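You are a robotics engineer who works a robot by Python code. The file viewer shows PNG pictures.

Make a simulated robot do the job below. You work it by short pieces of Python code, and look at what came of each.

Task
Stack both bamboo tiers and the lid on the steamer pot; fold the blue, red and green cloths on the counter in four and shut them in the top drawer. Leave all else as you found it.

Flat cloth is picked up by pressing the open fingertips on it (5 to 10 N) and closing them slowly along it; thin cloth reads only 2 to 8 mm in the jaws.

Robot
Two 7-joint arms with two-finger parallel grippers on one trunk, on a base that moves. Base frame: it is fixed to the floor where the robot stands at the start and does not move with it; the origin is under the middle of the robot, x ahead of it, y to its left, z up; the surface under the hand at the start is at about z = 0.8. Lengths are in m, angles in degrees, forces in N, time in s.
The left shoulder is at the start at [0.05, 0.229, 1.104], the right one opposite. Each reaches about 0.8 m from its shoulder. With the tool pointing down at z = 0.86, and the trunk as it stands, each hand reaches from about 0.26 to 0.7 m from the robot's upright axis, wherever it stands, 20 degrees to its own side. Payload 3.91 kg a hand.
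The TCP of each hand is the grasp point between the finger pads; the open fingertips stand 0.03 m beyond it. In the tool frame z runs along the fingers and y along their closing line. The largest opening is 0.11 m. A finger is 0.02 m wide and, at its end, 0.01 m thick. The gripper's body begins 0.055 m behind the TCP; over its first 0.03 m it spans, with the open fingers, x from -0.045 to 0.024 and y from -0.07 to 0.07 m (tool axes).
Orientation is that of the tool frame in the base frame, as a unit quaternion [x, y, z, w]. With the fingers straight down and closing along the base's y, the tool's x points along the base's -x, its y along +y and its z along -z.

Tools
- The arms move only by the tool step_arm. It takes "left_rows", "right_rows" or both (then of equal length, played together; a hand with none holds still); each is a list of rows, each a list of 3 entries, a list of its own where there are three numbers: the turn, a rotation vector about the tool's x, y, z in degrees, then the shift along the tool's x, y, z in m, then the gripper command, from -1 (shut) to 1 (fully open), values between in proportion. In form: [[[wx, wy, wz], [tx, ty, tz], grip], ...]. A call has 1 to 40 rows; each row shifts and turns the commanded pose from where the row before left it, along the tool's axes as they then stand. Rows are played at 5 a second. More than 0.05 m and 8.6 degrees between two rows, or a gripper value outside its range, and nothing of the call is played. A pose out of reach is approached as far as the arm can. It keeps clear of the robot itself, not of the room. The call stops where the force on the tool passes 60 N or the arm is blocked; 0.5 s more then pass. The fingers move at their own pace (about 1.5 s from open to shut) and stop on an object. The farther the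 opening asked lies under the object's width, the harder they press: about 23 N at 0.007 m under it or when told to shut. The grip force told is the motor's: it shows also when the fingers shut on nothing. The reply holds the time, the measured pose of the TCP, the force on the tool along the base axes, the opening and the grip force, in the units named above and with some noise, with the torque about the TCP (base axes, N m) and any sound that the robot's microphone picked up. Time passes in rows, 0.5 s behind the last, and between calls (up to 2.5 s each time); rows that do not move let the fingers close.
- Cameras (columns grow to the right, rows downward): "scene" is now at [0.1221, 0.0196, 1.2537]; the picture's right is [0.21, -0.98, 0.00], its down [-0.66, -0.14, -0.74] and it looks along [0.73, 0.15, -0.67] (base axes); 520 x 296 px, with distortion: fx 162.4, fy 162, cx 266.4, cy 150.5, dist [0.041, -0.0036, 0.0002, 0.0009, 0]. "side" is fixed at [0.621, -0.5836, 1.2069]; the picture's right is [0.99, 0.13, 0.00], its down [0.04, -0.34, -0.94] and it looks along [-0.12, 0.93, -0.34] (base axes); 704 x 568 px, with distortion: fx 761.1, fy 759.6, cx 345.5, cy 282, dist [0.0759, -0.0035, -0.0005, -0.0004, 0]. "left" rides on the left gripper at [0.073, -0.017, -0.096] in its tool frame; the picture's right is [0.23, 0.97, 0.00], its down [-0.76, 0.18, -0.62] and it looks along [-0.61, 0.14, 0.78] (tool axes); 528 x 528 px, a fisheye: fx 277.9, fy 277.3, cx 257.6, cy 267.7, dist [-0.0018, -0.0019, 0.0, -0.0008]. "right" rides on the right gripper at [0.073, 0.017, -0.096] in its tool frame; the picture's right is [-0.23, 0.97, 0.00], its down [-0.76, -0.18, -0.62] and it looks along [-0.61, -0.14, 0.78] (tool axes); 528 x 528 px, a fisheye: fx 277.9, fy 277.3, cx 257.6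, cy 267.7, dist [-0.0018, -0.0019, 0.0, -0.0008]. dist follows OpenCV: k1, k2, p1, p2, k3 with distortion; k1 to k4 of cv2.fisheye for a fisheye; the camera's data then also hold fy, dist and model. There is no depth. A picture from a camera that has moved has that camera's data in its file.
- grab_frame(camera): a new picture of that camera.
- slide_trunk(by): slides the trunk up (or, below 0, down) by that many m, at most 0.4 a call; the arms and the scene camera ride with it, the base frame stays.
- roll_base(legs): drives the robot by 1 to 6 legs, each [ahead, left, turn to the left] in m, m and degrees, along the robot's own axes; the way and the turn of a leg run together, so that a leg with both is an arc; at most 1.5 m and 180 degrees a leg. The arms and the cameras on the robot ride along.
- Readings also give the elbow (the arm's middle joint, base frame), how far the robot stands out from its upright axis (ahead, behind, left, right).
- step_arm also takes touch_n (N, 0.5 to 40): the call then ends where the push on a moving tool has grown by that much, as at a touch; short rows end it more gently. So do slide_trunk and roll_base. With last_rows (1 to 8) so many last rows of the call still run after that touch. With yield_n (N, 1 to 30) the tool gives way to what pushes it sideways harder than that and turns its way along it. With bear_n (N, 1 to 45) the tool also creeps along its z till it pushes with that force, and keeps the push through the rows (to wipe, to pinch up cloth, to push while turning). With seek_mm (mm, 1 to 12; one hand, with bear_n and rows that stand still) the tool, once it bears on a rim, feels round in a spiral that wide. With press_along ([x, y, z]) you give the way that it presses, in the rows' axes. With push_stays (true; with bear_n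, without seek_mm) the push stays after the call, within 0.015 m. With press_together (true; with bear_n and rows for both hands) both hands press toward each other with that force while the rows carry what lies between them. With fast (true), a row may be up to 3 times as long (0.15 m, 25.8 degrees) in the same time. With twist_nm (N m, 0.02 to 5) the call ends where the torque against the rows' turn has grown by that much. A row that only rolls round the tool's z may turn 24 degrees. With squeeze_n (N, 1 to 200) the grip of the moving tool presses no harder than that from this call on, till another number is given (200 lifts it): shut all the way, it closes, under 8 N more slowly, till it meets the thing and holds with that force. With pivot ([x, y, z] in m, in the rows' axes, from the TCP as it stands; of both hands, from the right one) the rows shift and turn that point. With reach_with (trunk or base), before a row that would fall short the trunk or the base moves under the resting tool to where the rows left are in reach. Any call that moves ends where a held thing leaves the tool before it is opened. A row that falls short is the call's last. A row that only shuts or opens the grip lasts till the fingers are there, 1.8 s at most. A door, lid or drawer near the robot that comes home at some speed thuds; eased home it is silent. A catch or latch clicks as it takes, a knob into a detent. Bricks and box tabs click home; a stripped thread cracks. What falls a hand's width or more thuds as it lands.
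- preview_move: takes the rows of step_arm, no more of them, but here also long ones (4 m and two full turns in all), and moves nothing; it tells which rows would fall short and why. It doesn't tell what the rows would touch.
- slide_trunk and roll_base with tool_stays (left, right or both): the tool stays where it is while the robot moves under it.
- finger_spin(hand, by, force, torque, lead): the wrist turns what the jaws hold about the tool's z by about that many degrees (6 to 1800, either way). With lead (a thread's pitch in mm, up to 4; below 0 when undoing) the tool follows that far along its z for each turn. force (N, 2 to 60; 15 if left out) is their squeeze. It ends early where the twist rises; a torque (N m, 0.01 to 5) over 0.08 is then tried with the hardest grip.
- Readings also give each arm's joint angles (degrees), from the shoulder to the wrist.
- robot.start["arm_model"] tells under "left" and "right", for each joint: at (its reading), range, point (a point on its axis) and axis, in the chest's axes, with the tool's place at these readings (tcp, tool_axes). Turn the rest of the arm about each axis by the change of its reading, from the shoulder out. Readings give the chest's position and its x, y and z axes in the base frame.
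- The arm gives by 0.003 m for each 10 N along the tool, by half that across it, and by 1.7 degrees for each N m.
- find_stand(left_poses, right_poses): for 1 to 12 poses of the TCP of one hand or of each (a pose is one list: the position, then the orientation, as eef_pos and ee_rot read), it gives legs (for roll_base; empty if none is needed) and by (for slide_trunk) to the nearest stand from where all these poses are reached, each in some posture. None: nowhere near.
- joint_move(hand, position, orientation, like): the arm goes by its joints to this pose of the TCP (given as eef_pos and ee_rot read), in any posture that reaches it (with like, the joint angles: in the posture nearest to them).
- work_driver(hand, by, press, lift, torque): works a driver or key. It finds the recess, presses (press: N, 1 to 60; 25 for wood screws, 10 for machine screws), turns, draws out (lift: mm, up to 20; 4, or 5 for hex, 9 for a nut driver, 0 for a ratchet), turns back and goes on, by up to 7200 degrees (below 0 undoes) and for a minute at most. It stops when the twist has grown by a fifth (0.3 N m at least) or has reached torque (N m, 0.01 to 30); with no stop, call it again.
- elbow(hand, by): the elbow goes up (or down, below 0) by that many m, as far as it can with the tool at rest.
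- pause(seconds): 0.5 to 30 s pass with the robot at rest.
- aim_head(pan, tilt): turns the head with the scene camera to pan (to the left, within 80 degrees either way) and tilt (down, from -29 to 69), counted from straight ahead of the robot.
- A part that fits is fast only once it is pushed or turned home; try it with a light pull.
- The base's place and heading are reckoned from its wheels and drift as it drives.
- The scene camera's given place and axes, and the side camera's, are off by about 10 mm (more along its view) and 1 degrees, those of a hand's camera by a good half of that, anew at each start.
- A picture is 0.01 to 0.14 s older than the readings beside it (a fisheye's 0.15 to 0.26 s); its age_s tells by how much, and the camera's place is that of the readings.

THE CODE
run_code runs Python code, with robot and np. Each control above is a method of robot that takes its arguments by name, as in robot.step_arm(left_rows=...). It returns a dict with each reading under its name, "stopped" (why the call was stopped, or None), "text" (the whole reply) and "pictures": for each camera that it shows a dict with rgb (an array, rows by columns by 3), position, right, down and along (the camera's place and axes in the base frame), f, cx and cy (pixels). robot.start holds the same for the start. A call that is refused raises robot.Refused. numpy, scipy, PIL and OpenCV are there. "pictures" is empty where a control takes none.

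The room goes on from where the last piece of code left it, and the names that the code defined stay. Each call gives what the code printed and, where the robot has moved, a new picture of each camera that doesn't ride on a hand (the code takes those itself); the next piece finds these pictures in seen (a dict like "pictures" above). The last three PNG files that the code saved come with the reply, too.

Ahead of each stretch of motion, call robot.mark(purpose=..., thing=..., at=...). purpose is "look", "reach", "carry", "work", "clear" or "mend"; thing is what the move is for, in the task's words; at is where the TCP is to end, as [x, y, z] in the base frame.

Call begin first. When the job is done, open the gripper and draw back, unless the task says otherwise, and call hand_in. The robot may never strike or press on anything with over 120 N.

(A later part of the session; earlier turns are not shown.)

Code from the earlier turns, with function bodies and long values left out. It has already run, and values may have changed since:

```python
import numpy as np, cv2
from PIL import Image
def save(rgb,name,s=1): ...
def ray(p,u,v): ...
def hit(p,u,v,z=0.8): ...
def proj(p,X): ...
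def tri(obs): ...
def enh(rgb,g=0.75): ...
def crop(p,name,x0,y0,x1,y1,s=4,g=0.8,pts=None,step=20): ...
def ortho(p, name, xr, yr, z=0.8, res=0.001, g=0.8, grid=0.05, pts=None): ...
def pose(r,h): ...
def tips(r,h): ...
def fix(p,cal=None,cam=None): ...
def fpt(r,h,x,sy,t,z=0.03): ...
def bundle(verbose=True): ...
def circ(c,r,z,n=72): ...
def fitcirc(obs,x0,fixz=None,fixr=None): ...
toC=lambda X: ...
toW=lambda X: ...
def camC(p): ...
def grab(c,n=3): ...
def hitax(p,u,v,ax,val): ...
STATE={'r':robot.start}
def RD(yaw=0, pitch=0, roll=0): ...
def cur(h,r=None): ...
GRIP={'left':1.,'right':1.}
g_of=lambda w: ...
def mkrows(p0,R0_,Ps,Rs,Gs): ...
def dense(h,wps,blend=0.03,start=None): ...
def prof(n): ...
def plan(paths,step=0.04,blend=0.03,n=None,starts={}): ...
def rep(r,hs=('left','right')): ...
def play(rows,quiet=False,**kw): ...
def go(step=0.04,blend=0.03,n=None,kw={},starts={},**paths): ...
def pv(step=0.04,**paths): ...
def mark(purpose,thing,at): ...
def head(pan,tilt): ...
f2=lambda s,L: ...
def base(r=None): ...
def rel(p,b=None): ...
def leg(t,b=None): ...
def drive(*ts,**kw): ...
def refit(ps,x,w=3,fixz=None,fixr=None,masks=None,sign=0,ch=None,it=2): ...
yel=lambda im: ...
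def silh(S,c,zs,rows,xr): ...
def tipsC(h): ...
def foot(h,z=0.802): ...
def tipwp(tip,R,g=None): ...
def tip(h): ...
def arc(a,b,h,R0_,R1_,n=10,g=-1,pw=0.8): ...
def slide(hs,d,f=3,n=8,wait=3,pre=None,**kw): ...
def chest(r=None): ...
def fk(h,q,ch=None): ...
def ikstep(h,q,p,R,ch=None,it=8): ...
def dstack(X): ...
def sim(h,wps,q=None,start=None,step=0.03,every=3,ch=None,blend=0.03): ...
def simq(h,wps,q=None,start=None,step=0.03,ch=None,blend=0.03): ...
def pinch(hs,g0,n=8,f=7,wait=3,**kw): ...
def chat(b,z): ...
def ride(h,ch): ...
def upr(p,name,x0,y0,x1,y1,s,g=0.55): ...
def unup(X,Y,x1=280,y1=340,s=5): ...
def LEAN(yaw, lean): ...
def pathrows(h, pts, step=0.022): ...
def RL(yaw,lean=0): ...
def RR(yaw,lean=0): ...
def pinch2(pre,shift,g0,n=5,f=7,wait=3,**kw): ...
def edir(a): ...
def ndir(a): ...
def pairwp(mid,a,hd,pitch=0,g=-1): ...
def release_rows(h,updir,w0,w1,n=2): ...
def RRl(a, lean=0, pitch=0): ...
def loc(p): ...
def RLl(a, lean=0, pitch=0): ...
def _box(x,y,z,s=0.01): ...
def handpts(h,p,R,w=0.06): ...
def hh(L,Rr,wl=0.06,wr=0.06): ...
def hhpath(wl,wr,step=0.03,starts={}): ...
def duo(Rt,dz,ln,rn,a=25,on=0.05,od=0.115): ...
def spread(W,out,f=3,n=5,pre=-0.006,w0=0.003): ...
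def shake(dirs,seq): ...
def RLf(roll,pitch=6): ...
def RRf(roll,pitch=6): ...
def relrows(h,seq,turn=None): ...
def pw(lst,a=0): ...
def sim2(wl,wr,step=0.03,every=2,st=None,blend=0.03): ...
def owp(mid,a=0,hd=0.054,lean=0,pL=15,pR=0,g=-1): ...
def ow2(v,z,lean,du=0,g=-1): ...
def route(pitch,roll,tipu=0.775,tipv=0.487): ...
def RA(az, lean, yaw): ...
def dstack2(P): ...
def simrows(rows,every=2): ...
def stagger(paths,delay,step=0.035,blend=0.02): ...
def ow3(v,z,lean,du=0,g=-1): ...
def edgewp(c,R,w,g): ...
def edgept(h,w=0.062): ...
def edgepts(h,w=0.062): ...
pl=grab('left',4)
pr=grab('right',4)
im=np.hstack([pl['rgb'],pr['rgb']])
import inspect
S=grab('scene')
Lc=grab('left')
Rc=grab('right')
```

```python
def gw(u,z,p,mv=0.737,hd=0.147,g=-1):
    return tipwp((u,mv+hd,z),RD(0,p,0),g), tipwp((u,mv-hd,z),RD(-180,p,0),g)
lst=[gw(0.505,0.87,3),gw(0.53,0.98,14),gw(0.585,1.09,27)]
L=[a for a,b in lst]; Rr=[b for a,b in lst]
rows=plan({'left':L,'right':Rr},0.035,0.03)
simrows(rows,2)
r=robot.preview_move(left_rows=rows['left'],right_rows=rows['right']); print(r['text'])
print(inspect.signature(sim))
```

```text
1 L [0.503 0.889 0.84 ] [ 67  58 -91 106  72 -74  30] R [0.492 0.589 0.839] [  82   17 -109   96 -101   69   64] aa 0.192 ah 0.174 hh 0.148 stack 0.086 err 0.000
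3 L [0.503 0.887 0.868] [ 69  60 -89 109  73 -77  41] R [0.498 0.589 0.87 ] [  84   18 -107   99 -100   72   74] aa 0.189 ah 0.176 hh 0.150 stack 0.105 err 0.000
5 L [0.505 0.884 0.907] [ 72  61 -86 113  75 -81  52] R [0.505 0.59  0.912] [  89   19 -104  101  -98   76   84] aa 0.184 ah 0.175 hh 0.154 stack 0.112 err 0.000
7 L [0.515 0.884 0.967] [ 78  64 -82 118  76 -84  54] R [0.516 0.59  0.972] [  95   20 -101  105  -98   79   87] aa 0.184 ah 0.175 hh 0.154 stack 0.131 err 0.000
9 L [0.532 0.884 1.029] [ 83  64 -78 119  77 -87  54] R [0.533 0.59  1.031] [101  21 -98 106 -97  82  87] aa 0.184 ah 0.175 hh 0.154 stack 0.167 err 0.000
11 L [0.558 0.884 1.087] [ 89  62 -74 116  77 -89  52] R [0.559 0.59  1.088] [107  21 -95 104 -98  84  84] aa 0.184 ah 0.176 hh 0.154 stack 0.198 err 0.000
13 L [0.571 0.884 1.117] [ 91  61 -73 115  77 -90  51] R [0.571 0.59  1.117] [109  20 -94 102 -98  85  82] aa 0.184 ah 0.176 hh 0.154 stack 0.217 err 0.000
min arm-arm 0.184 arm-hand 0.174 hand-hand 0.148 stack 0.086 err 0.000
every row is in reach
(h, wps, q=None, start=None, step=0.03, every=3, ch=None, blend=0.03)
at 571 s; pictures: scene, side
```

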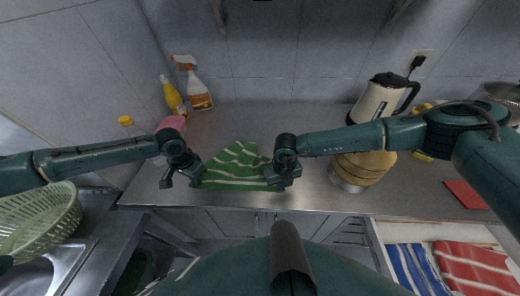

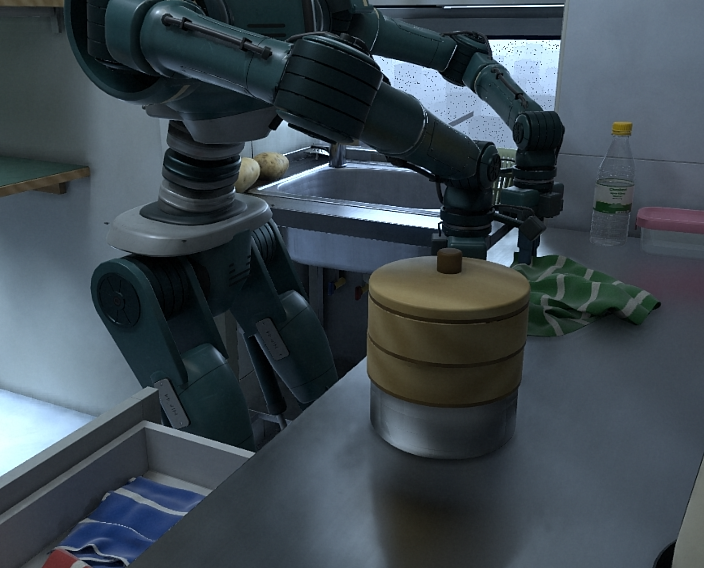

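```python
mark('mend','green cloth',L[-1][0])
r=play(rows)
S=grab('scene');SD=grab('side');Lc=grab('left');Rc=grab('right')
crop(S,'a.png',130,40,370,240,s=4)
Image.fromarray(np.hstack([enh(Lc['rgb'],0.8),enh(Rc['rgb'],0.8)])).resize((1584,792),Image.BICUBIC).save('b.png')
crop(SD,'c.png',400,0,704,380,s=3)
```

```text
left p [0.5714 0.8866 1.1128] yaw -0.1 z [ 0.456  0.001 -0.89 ] F [-0.2 -0.2  0. ] T [ 0.01  0.01 -0.04] gap 0.003 gf 3.1 elb [0.3  1.11 1.19] q [89.7, 61.5, -71.3, 115.0, 76.1, -90.2, 51.1]
right p [0.5713 0.5893 1.1136] yaw -180.0 z [ 0.451  0.    -0.893] F [0.5 1.3 0.1] T [-0.12  0.06 -0.06] gap 0.003 gf 3.0 elb [0.42 0.3  1.28] q [108.5, 20.7, -93.4, 102.5, -99.0, 85.6, 82.5]
t 574.9 stopped None base [0.089 0.611] 0.4 chest z 1.1871
  >> left joints allow a turn about the tool's z of: [220.0, -120.0] | right joints allow a turn about the tool's z of: [90.0, -250.0] | stops so far: 1
at 575 s; pictures: scene, side, a.png, b.png, c.png
```

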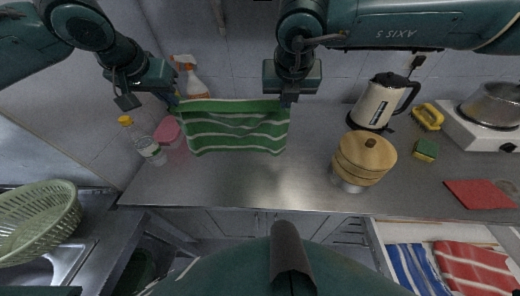

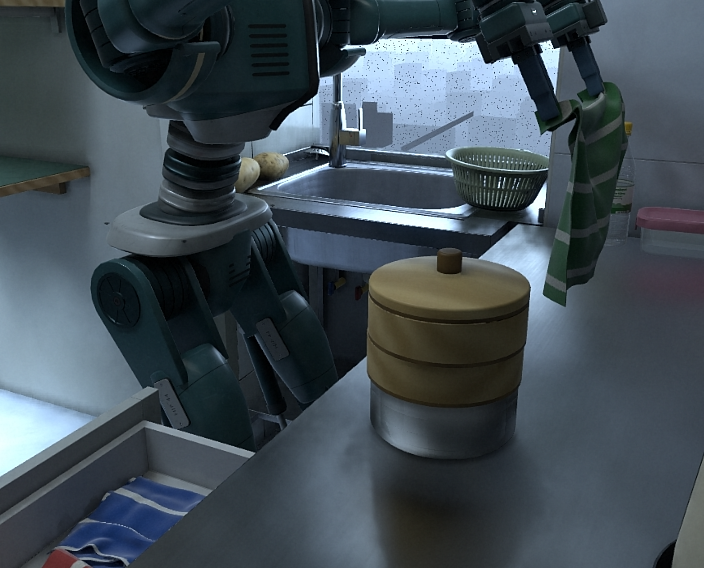

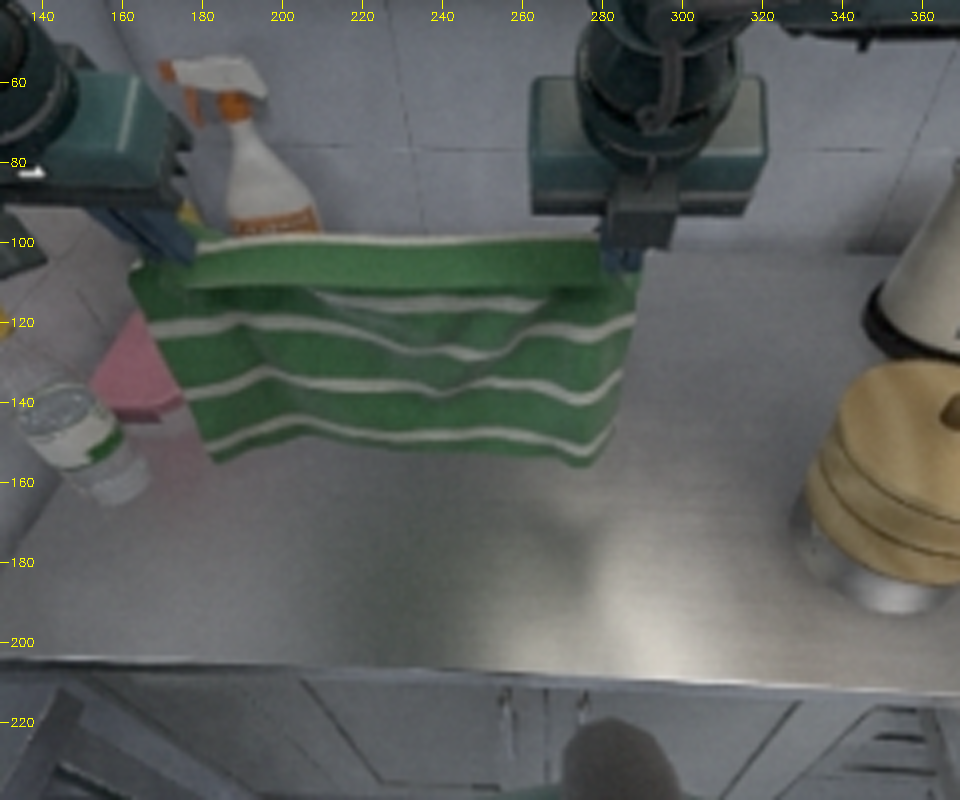

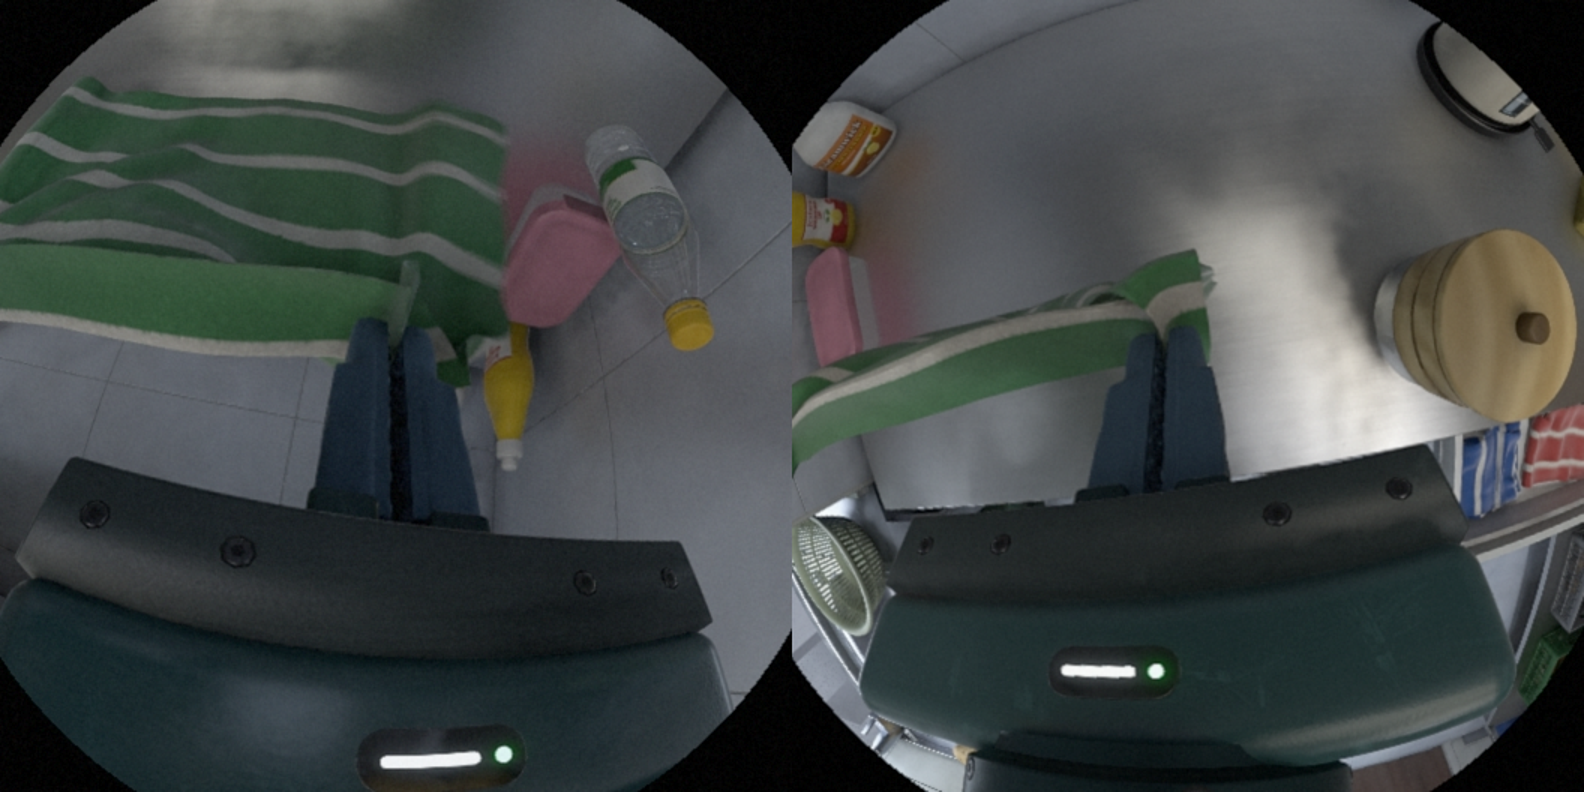

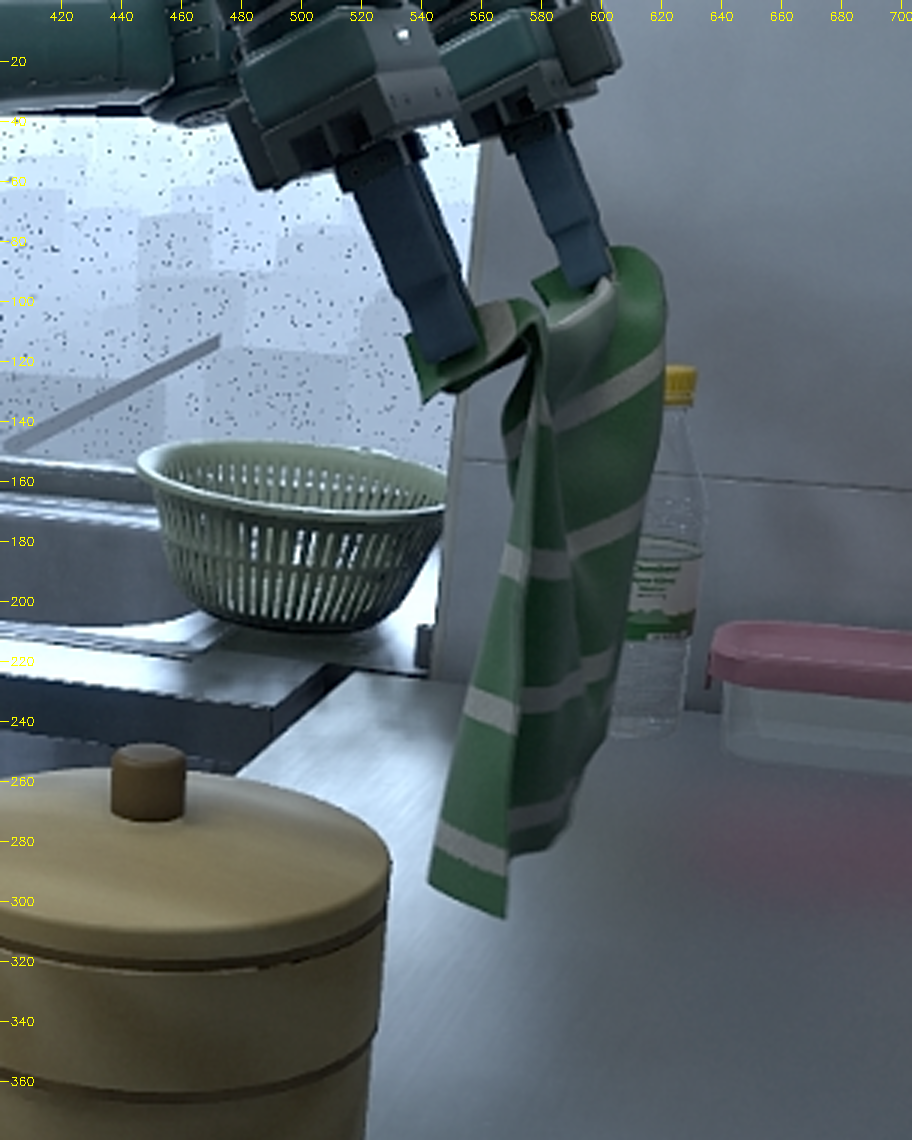

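```python
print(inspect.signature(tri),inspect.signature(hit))
crop(S,'a.png',160,125,300,175,s=8,step=10)
crop(Lc,'b.png',20,20,380,220,s=3)
print(tri([(S,(183,155.3)),(Lc,(339,82))]))
print(tri([(S,(276,156.2)),(Lc,(59,51)),(SD,(543,293))]))
print(tri([(S,(283,148)),(SD,(568,305.5))]))
```

```text
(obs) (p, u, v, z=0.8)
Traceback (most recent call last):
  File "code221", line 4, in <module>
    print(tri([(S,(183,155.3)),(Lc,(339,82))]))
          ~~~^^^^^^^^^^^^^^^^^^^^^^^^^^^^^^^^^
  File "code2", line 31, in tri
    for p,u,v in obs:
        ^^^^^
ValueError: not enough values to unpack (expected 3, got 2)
at 575 s; pictures: a.png, b.png
```

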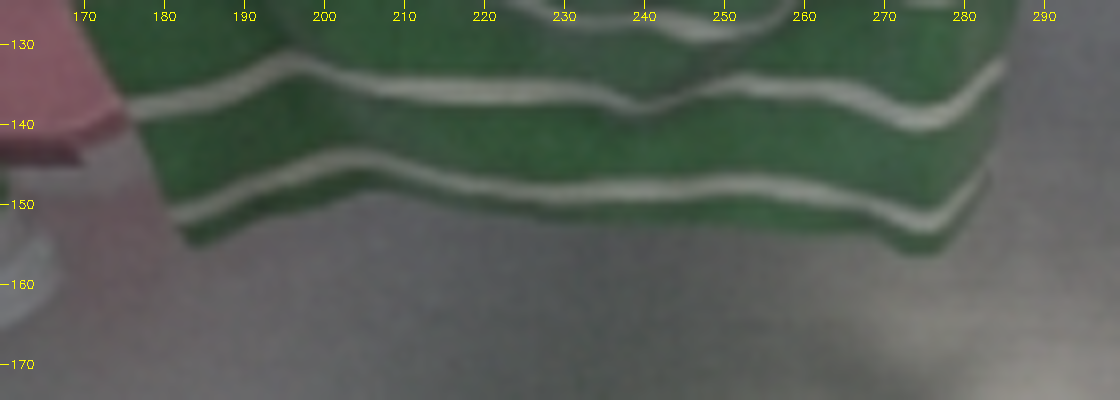

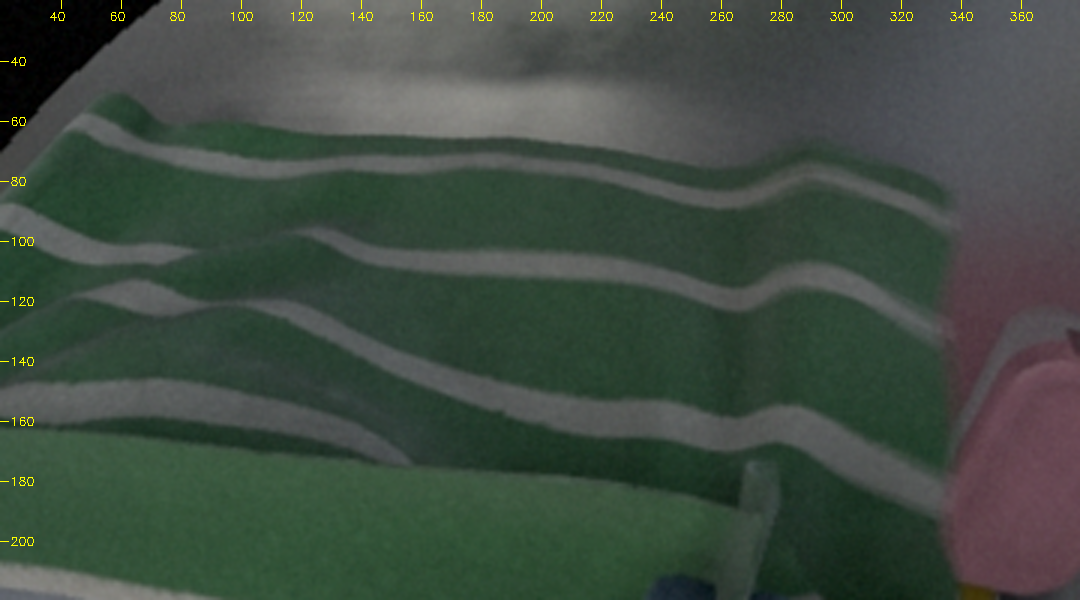

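```python
print(tri([(S,183,155.3),(Lc,337,85)]))
print(tri([(S,275.5,156.2),(Lc,59,51),(SD,543,293)]))
print(tri([(S,283,148),(SD,568,305.5)]))
print(tri([(S,205,148),(Lc,262,76)]))
```

```text
(array([0.60620423, 0.96676962, 0.83242172]), [array([ 0.9, -0.7]), array([ 3. , -1.4])])
(array([0.59284489, 0.60892659, 0.85664944]), [array([-0.7, -0.6]), array([-1.7, -0.6]), array([-0.4,  1.8])])
(array([0.63052663, 0.57748106, 0.85919848]), [array([-0.1, -0.2]), array([-0.5,  0.3])])
(array([0.60867252, 0.87337472, 0.87161681]), [array([-0.1,  0.2]), array([-0.5,  0.5])])
at 575 s; pictures: none, as the robot has not moved
```

```python
lst=[gw(0.675,1.085,31,0.728,0.1485),gw(0.722,1.058,33,0.720,0.1485),gw(0.695,1.022,28,0.716,0.1485),gw(0.640,0.982,20,0.715,0.1485),gw(0.57,0.928,10,0.715,0.1485),gw(0.51,0.870,3,0.715,0.1485),gw(0.470,0.828,0,0.715,0.1485),gw(0.455,0.812,0,0.715,0.1485)]
L=[a for a,b in lst]; Rr=[b for a,b in lst]
rows=plan({'left':L,'right':Rr},0.03,0.02)
simrows(rows,2)
r=robot.preview_move(left_rows=rows['left'],right_rows=rows['right']); print(len(rows['left']),r['text'])
```

```text
1 L [0.581 0.885 1.113] [ 90  60 -72 113  75 -90  50] R [0.581 0.588 1.113] [ 108   21  -94  101 -100   85   81] aa 0.187 ah 0.179 hh 0.157 stack 0.212 err 0.000
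3 L [0.629 0.88  1.111] [ 89  54 -73 104  72 -86  47] R [0.629 0.583 1.112] [ 107   19  -95   92 -103   81   75] aa 0.187 ah 0.179 hh 0.157 stack 0.203 err 0.000
5 L [0.683 0.872 1.097] [ 88  48 -74  93  67 -81  43] R [0.683 0.576 1.097] [ 104   17  -97   82 -106   76   68] aa 0.187 ah 0.179 hh 0.157 stack 0.190 err 0.000
7 L [0.688 0.866 1.058] [ 85  46 -76  90  66 -79  44] R [0.688 0.569 1.058] [ 100   17  -98   80 -106   74   67] aa 0.187 ah 0.179 hh 0.157 stack 0.159 err 0.000
9 L [0.644 0.864 1.021] [ 82  49 -77  97  69 -82  47] R [0.644 0.567 1.021] [  98   20  -99   87 -103   76   70] aa 0.187 ah 0.179 hh 0.157 stack 0.129 err 0.000
11 L [0.599 0.863 0.985] [ 79  52 -79 103  72 -84  50] R [0.599 0.566 0.985] [  95   22 -100   93 -101   77   74] aa 0.187 ah 0.179 hh 0.157 stack 0.108 err 0.000
13 L [0.555 0.863 0.947] [ 75  55 -81 108  74 -84  52] R [0.555 0.566 0.947] [  91   23 -101   98  -99   77   77] aa 0.187 ah 0.179 hh 0.157 stack 0.097 err 0.000
15 L [0.514 0.863 0.906] [ 70  57 -83 112  73 -83  55] R [0.514 0.566 0.906] [  87   23 -103  102 -100   76   81] aa 0.187 ah 0.179 hh 0.157 stack 0.088 err 0.000
17 L [0.475 0.863 0.863] [ 65  59 -86 115  70 -79  57] R [0.475 0.566 0.863] [  82   23 -106  105 -103   73   85] aa 0.187 ah 0.179 hh 0.157 stack 0.093 err 0.000
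19 L [0.455 0.863 0.842] [ 62  60 -88 117  67 -77  59] R [0.455 0.566 0.842] [  80   23 -108  107 -106   72   88] aa 0.187 ah 0.179 hh 0.157 stack 0.082 err 0.000
min arm-arm 0.187 arm-hand 0.179 hand-hand 0.157 stack 0.082 err 0.000
19 every row is in reach
at 578 s; pictures: scene, side
```

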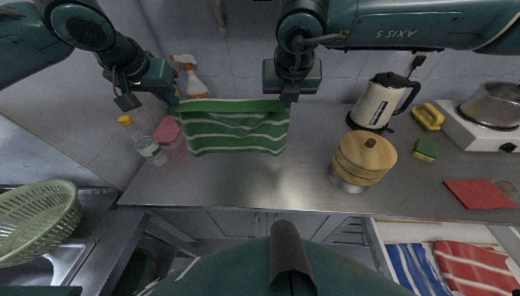

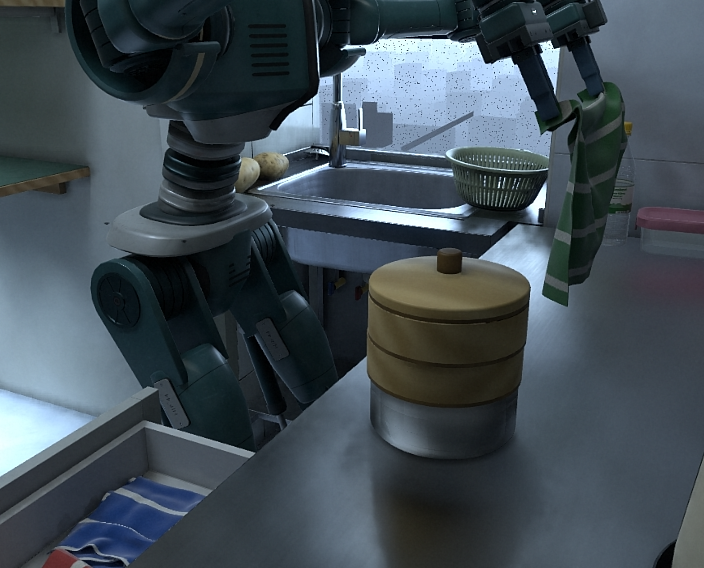

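```python
mark('mend','green cloth',L[-1][0])
r=play(rows)
S=grab('scene');SD=grab('side');Lc=grab('left');Rc=grab('right')
ortho(S,'a.png',(0.38,0.85),(0.42,1.08),res=0.0008)
Image.fromarray(np.hstack([enh(Lc['rgb'],0.8),enh(Rc['rgb'],0.8)])).resize((1584,792),Image.BICUBIC).save('b.png')
crop(SD,'c.png',400,160,704,380,s=4)
```

```text
left p [0.4543 0.8619 0.8419] yaw -0.1 z [-0.002 -0.    -1.   ] F [0.2 0.3 0.5] T [-0.04  0.02 -0.01] gap 0.003 gf 4.0 elb [0.29 1.1  1.11] q [62.8, 59.9, -88.7, 117.0, 67.5, -76.7, 59.3]
right p [0.4552 0.567  0.8413] yaw 179.8 z [ 0.004 -0.001 -1.   ] F [0.5 0.5 0.4] T [-0.07  0.06  0.02] gap 0.003 gf 3.6 elb [0.43 0.28 1.13] q [80.1, 22.7, -108.4, 106.9, -106.2, 71.9, 88.6]
t 582.1 stopped None base [0.089 0.611] 0.4 chest z 1.1868
  >> left joints allow a turn about the tool's z of: [230.0, -110.0] | right joints allow a turn about the tool's z of: [90.0, -260.0] | stops so far: 1
at 582 s; pictures: scene, side, a.png, b.png, c.png
```

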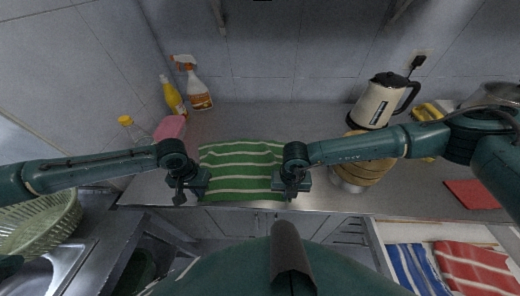

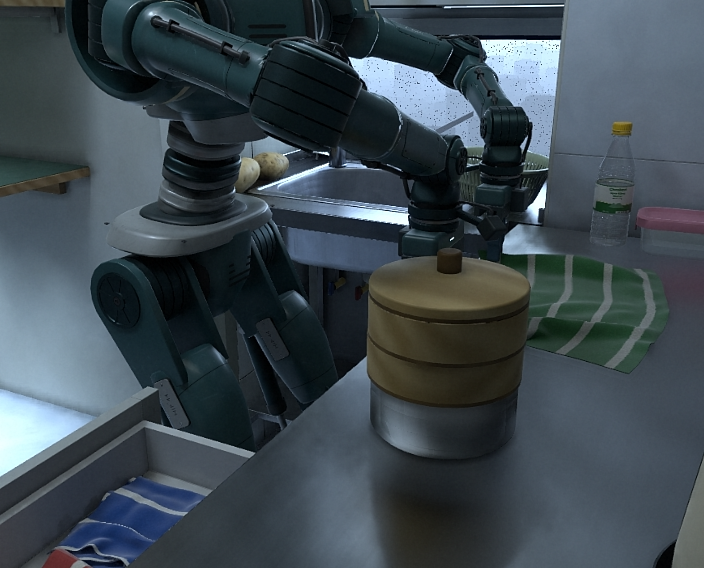

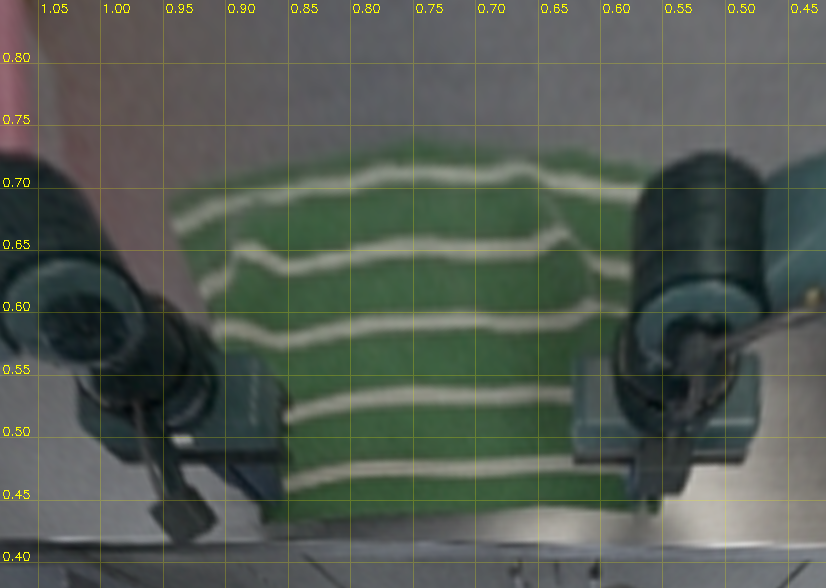

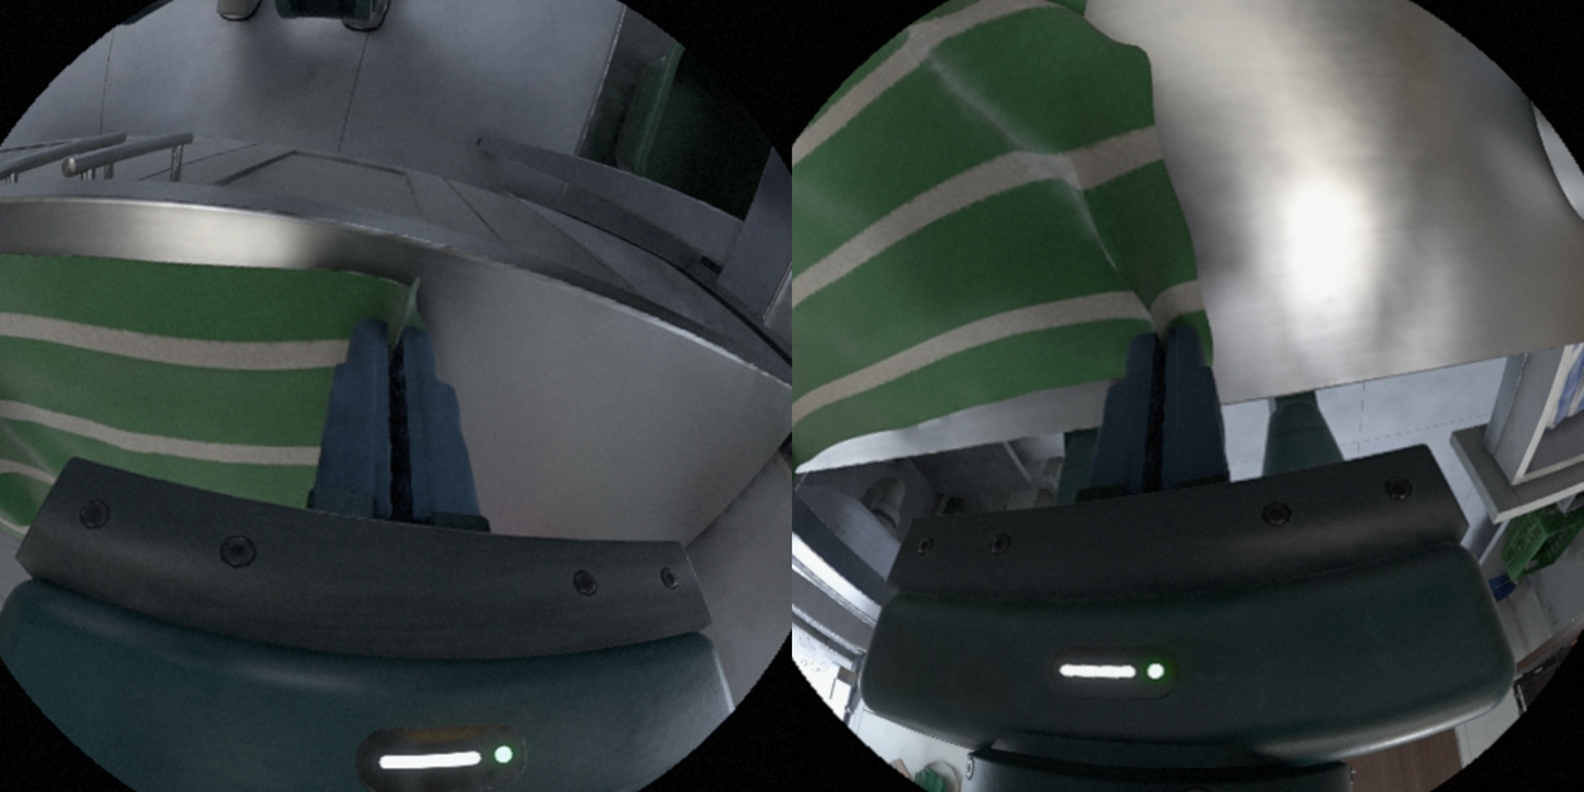

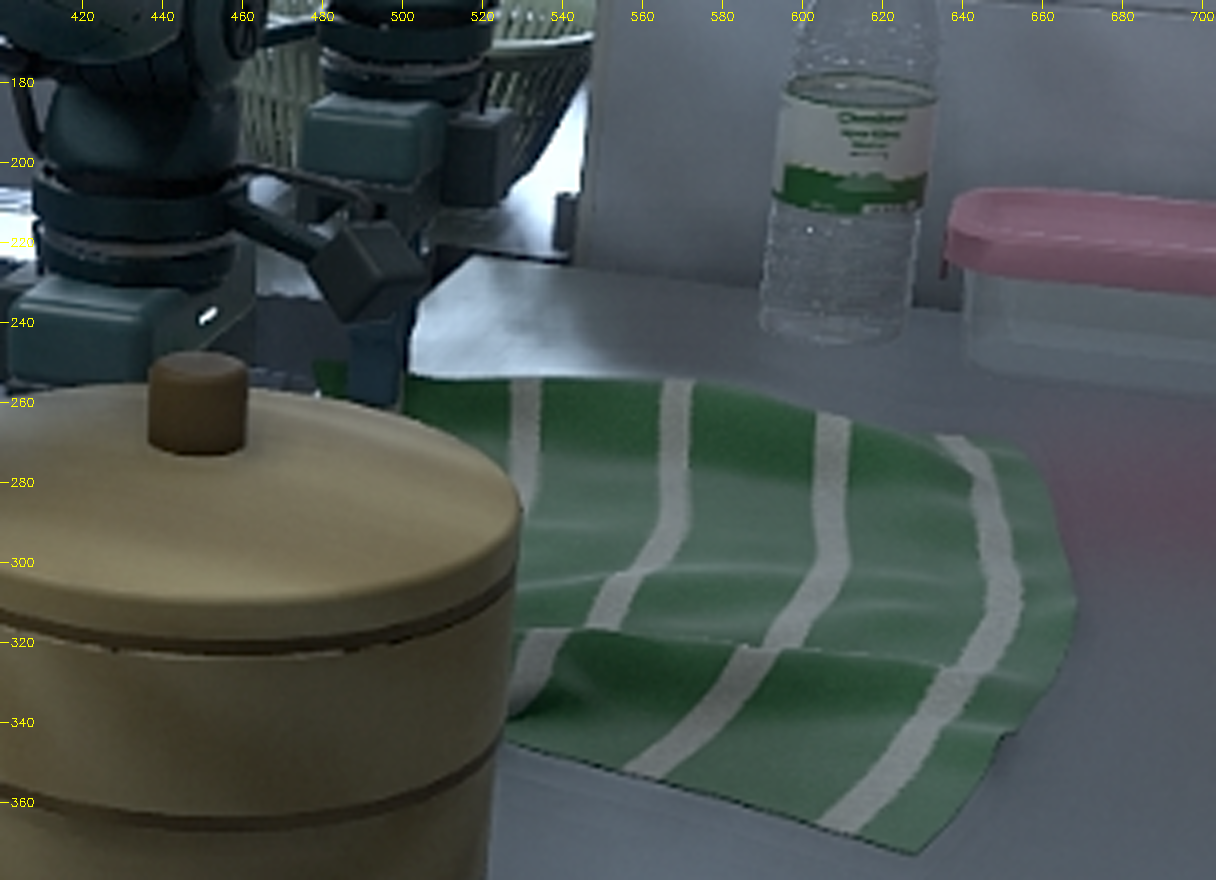

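```python
Lc=grab('left',6); S=grab('scene',8); SD=grab('side',6)
crop(Lc,'a.png',170,150,360,370,s=5,g=0.6)
crop(S,'b.png',160,125,240,215,s=11,g=0.6,step=10)
crop(SD,'c.png',460,225,680,300,s=6,g=0.6)
```

```text
at 582 s; pictures: a.png, b.png, c.png
```

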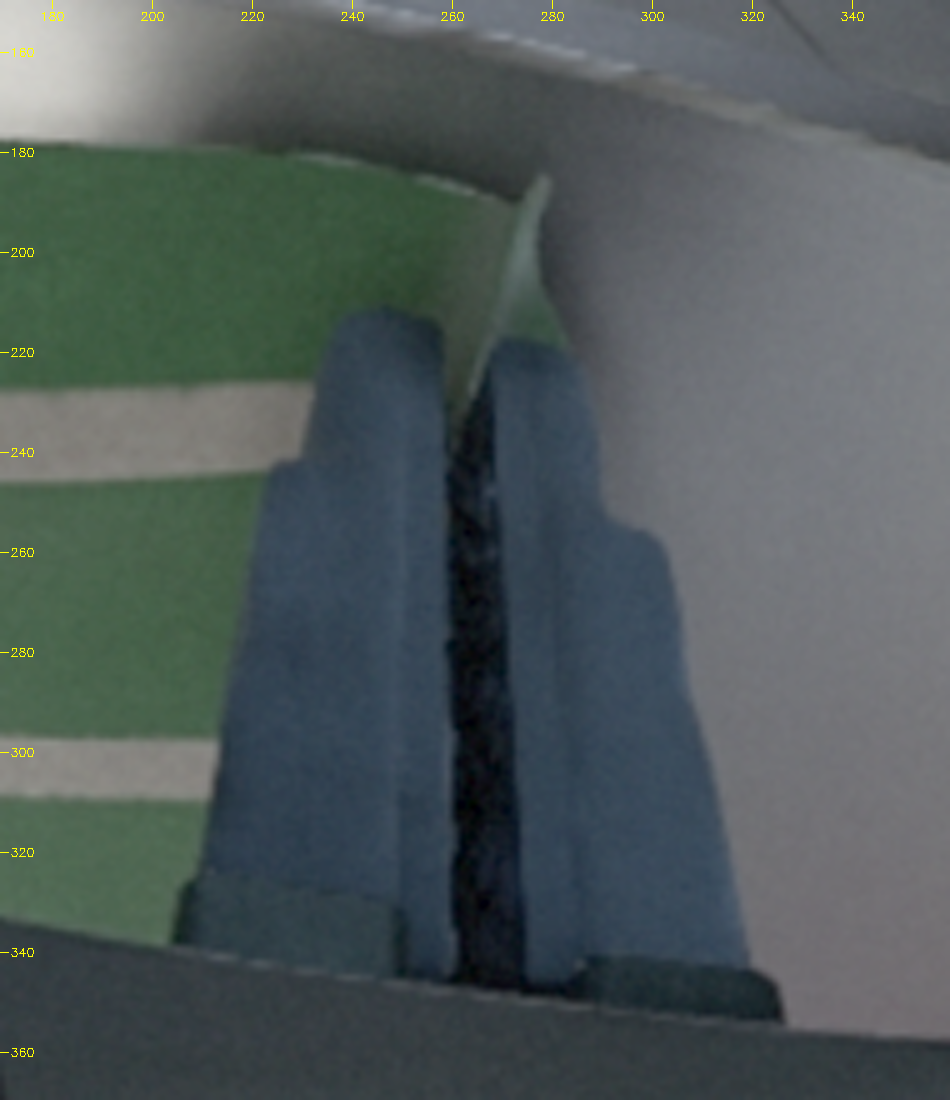

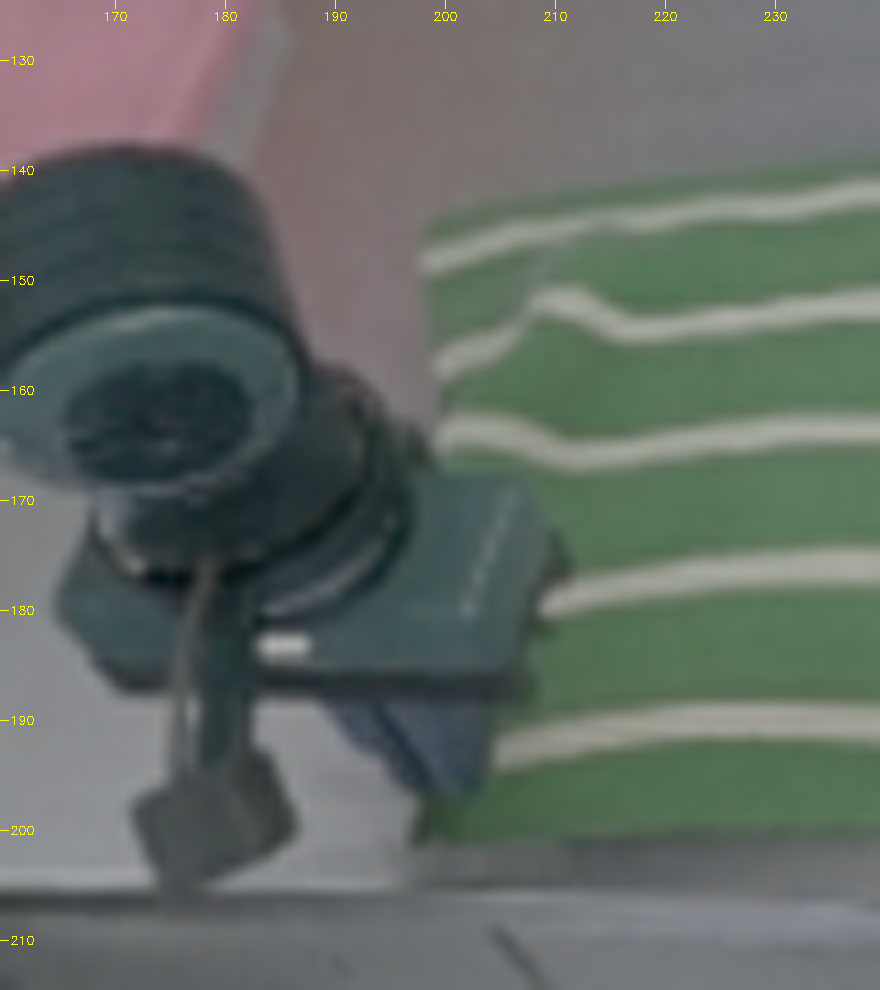

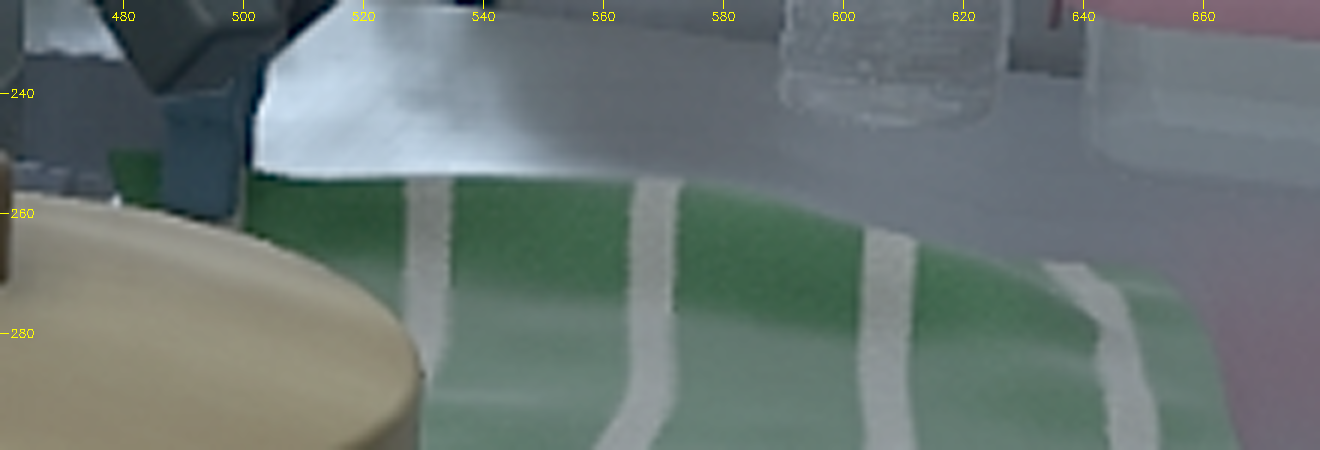

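```python
L=[tipwp((0.453,0.860,0.853),RD(0,0,22),-1)]
rows=plan({'left':L},0.03,0.02)
simrows(rows,2)
mark('mend','green cloth',L[-1][0])
r=play(rows)
Lc=grab('left',4); S=grab('scene',6); SD=grab('side',4)
crop(Lc,'a.png',120,100,420,370,s=3,g=0.6)
crop(S,'b.png',160,125,260,215,s=10,g=0.6,step=10)
crop(SD,'c.png',440,190,680,320,s=5,g=0.6)
```

```text
1 L [0.454 0.861 0.844] [ 63  59 -89 117  67 -79  61] R [0.455 0.567 0.841] [  80   23 -108  107 -106   72   89] aa 0.179 ah 0.172 hh 0.151 stack 0.082 err 0.000
3 L [0.454 0.857 0.857] [ 66  55 -90 119  65 -88  66] R [0.455 0.567 0.841] [  80   23 -108  107 -106   72   89] aa 0.151 ah 0.151 hh 0.133 stack 0.082 err 0.000
5 L [0.453 0.851 0.873] [ 69  49 -92 119  63 -98  71] R [0.455 0.567 0.841] [  80   23 -108  107 -106   72   89] aa 0.118 ah 0.125 hh 0.113 stack 0.082 err 0.000
7 L [0.453 0.849 0.881] [  70   47  -93  118   63 -103   73] R [0.455 0.567 0.841] [  80   23 -108  107 -106   72   89] aa 0.102 ah 0.109 hh 0.104 stack 0.082 err 0.000
min arm-arm 0.102 arm-hand 0.109 hand-hand 0.104 stack 0.082 err 0.000
left p [0.4536 0.8496 0.882 ] yaw -0.0 z [ 0.     0.377 -0.926] F [ 0.1 -0.3  0. ] T [-0.02  0.   -0.01] gap 0.003 gf 3.4 elb [0.35 1.06 1.11] q [70.6, 46.6, -93.4, 118.3, 63.5, -102.3, 73.4]
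t 583.9 stopped None base [0.089 0.611] 0.4 chest z 1.1876
  >> left joints allow a turn about the tool's z of: [250.0, -100.0] | stops so far: 1
at 584 s; pictures: scene, side, a.png, b.png, c.png
```

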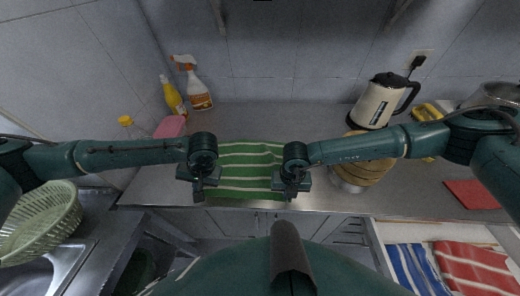

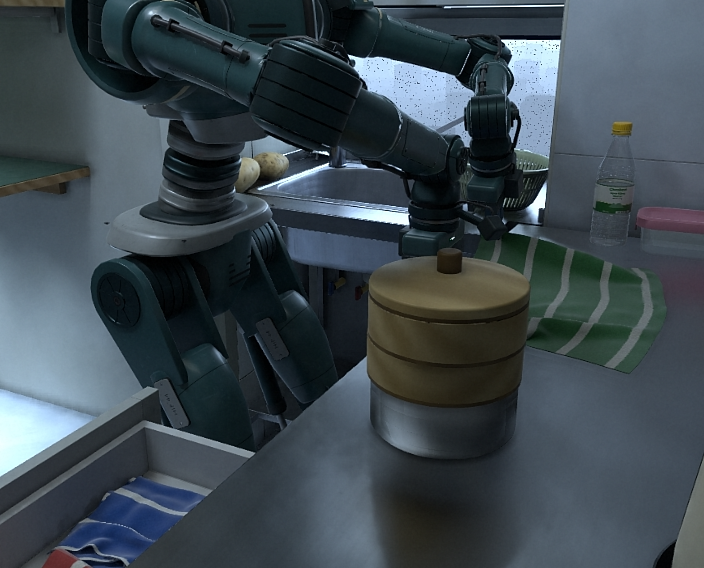

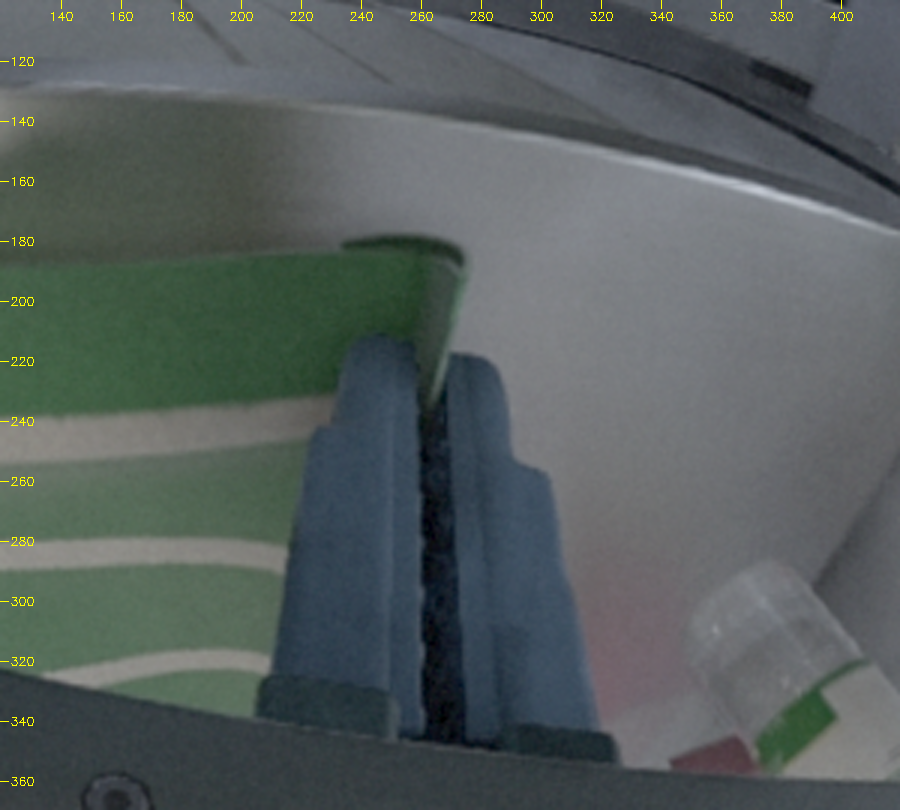

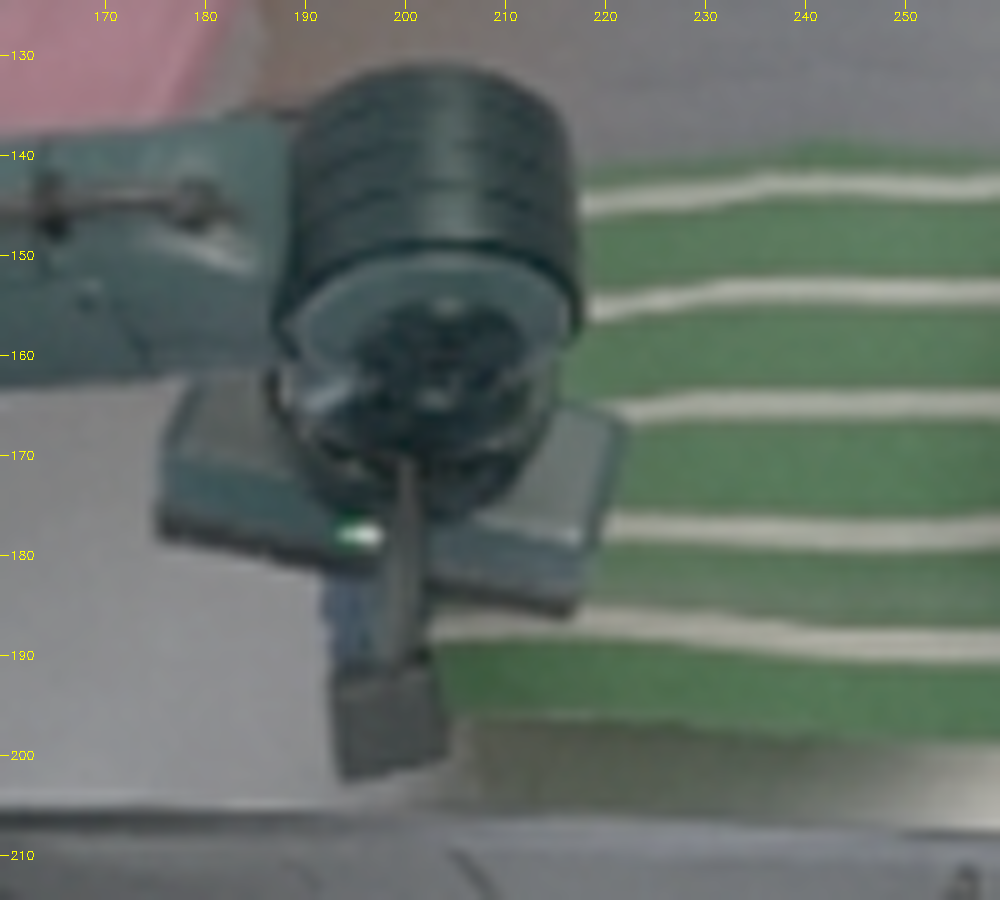

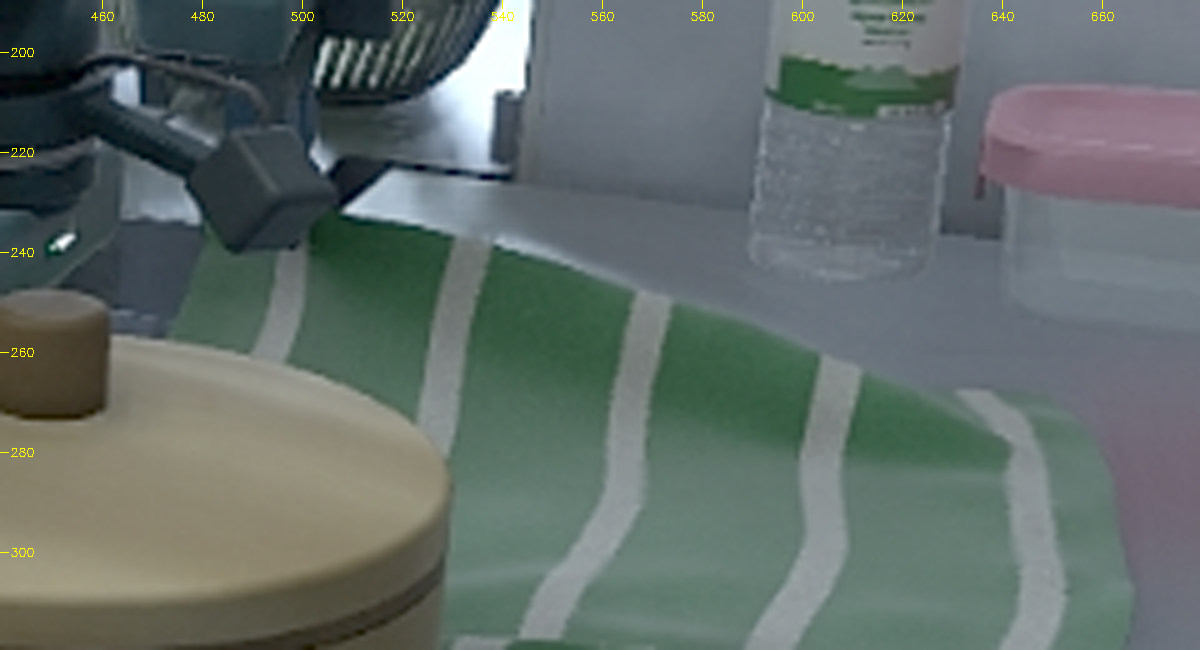

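```python
print(Lc['position'],tip('left'))
for px in [(233,181),(255,178),(274,186)]:
    print(px,[np.round(hit(Lc,*px,z=z),3).tolist() for z in (0.80,0.815,0.83,0.845,0.86)])
Rc=grab('right',5)
crop(Rc,'a.png',0,0,330,330,s=3,g=0.6)
crop(Lc,'b.png',0,100,528,440,s=2,g=0.6)
```

```text
[0.38472623 0.80158709 0.95732376] [0.45360459 0.86090429 0.85421194]
(233, 181) [[0.45, 0.865, 0.8], [0.444, 0.859, 0.815], [0.437, 0.853, 0.83], [0.431, 0.847, 0.845], [0.425, 0.841, 0.86]]
(255, 178) [[0.447, 0.879, 0.8], [0.441, 0.872, 0.815], [0.435, 0.865, 0.83], [0.429, 0.857, 0.845], [0.423, 0.85, 0.86]]
(274, 186) [[0.451, 0.895, 0.8], [0.445, 0.886, 0.815], [0.439, 0.877, 0.83], [0.432, 0.868, 0.845], [0.426, 0.859, 0.86]]
at 584 s; pictures: a.png, b.png
```

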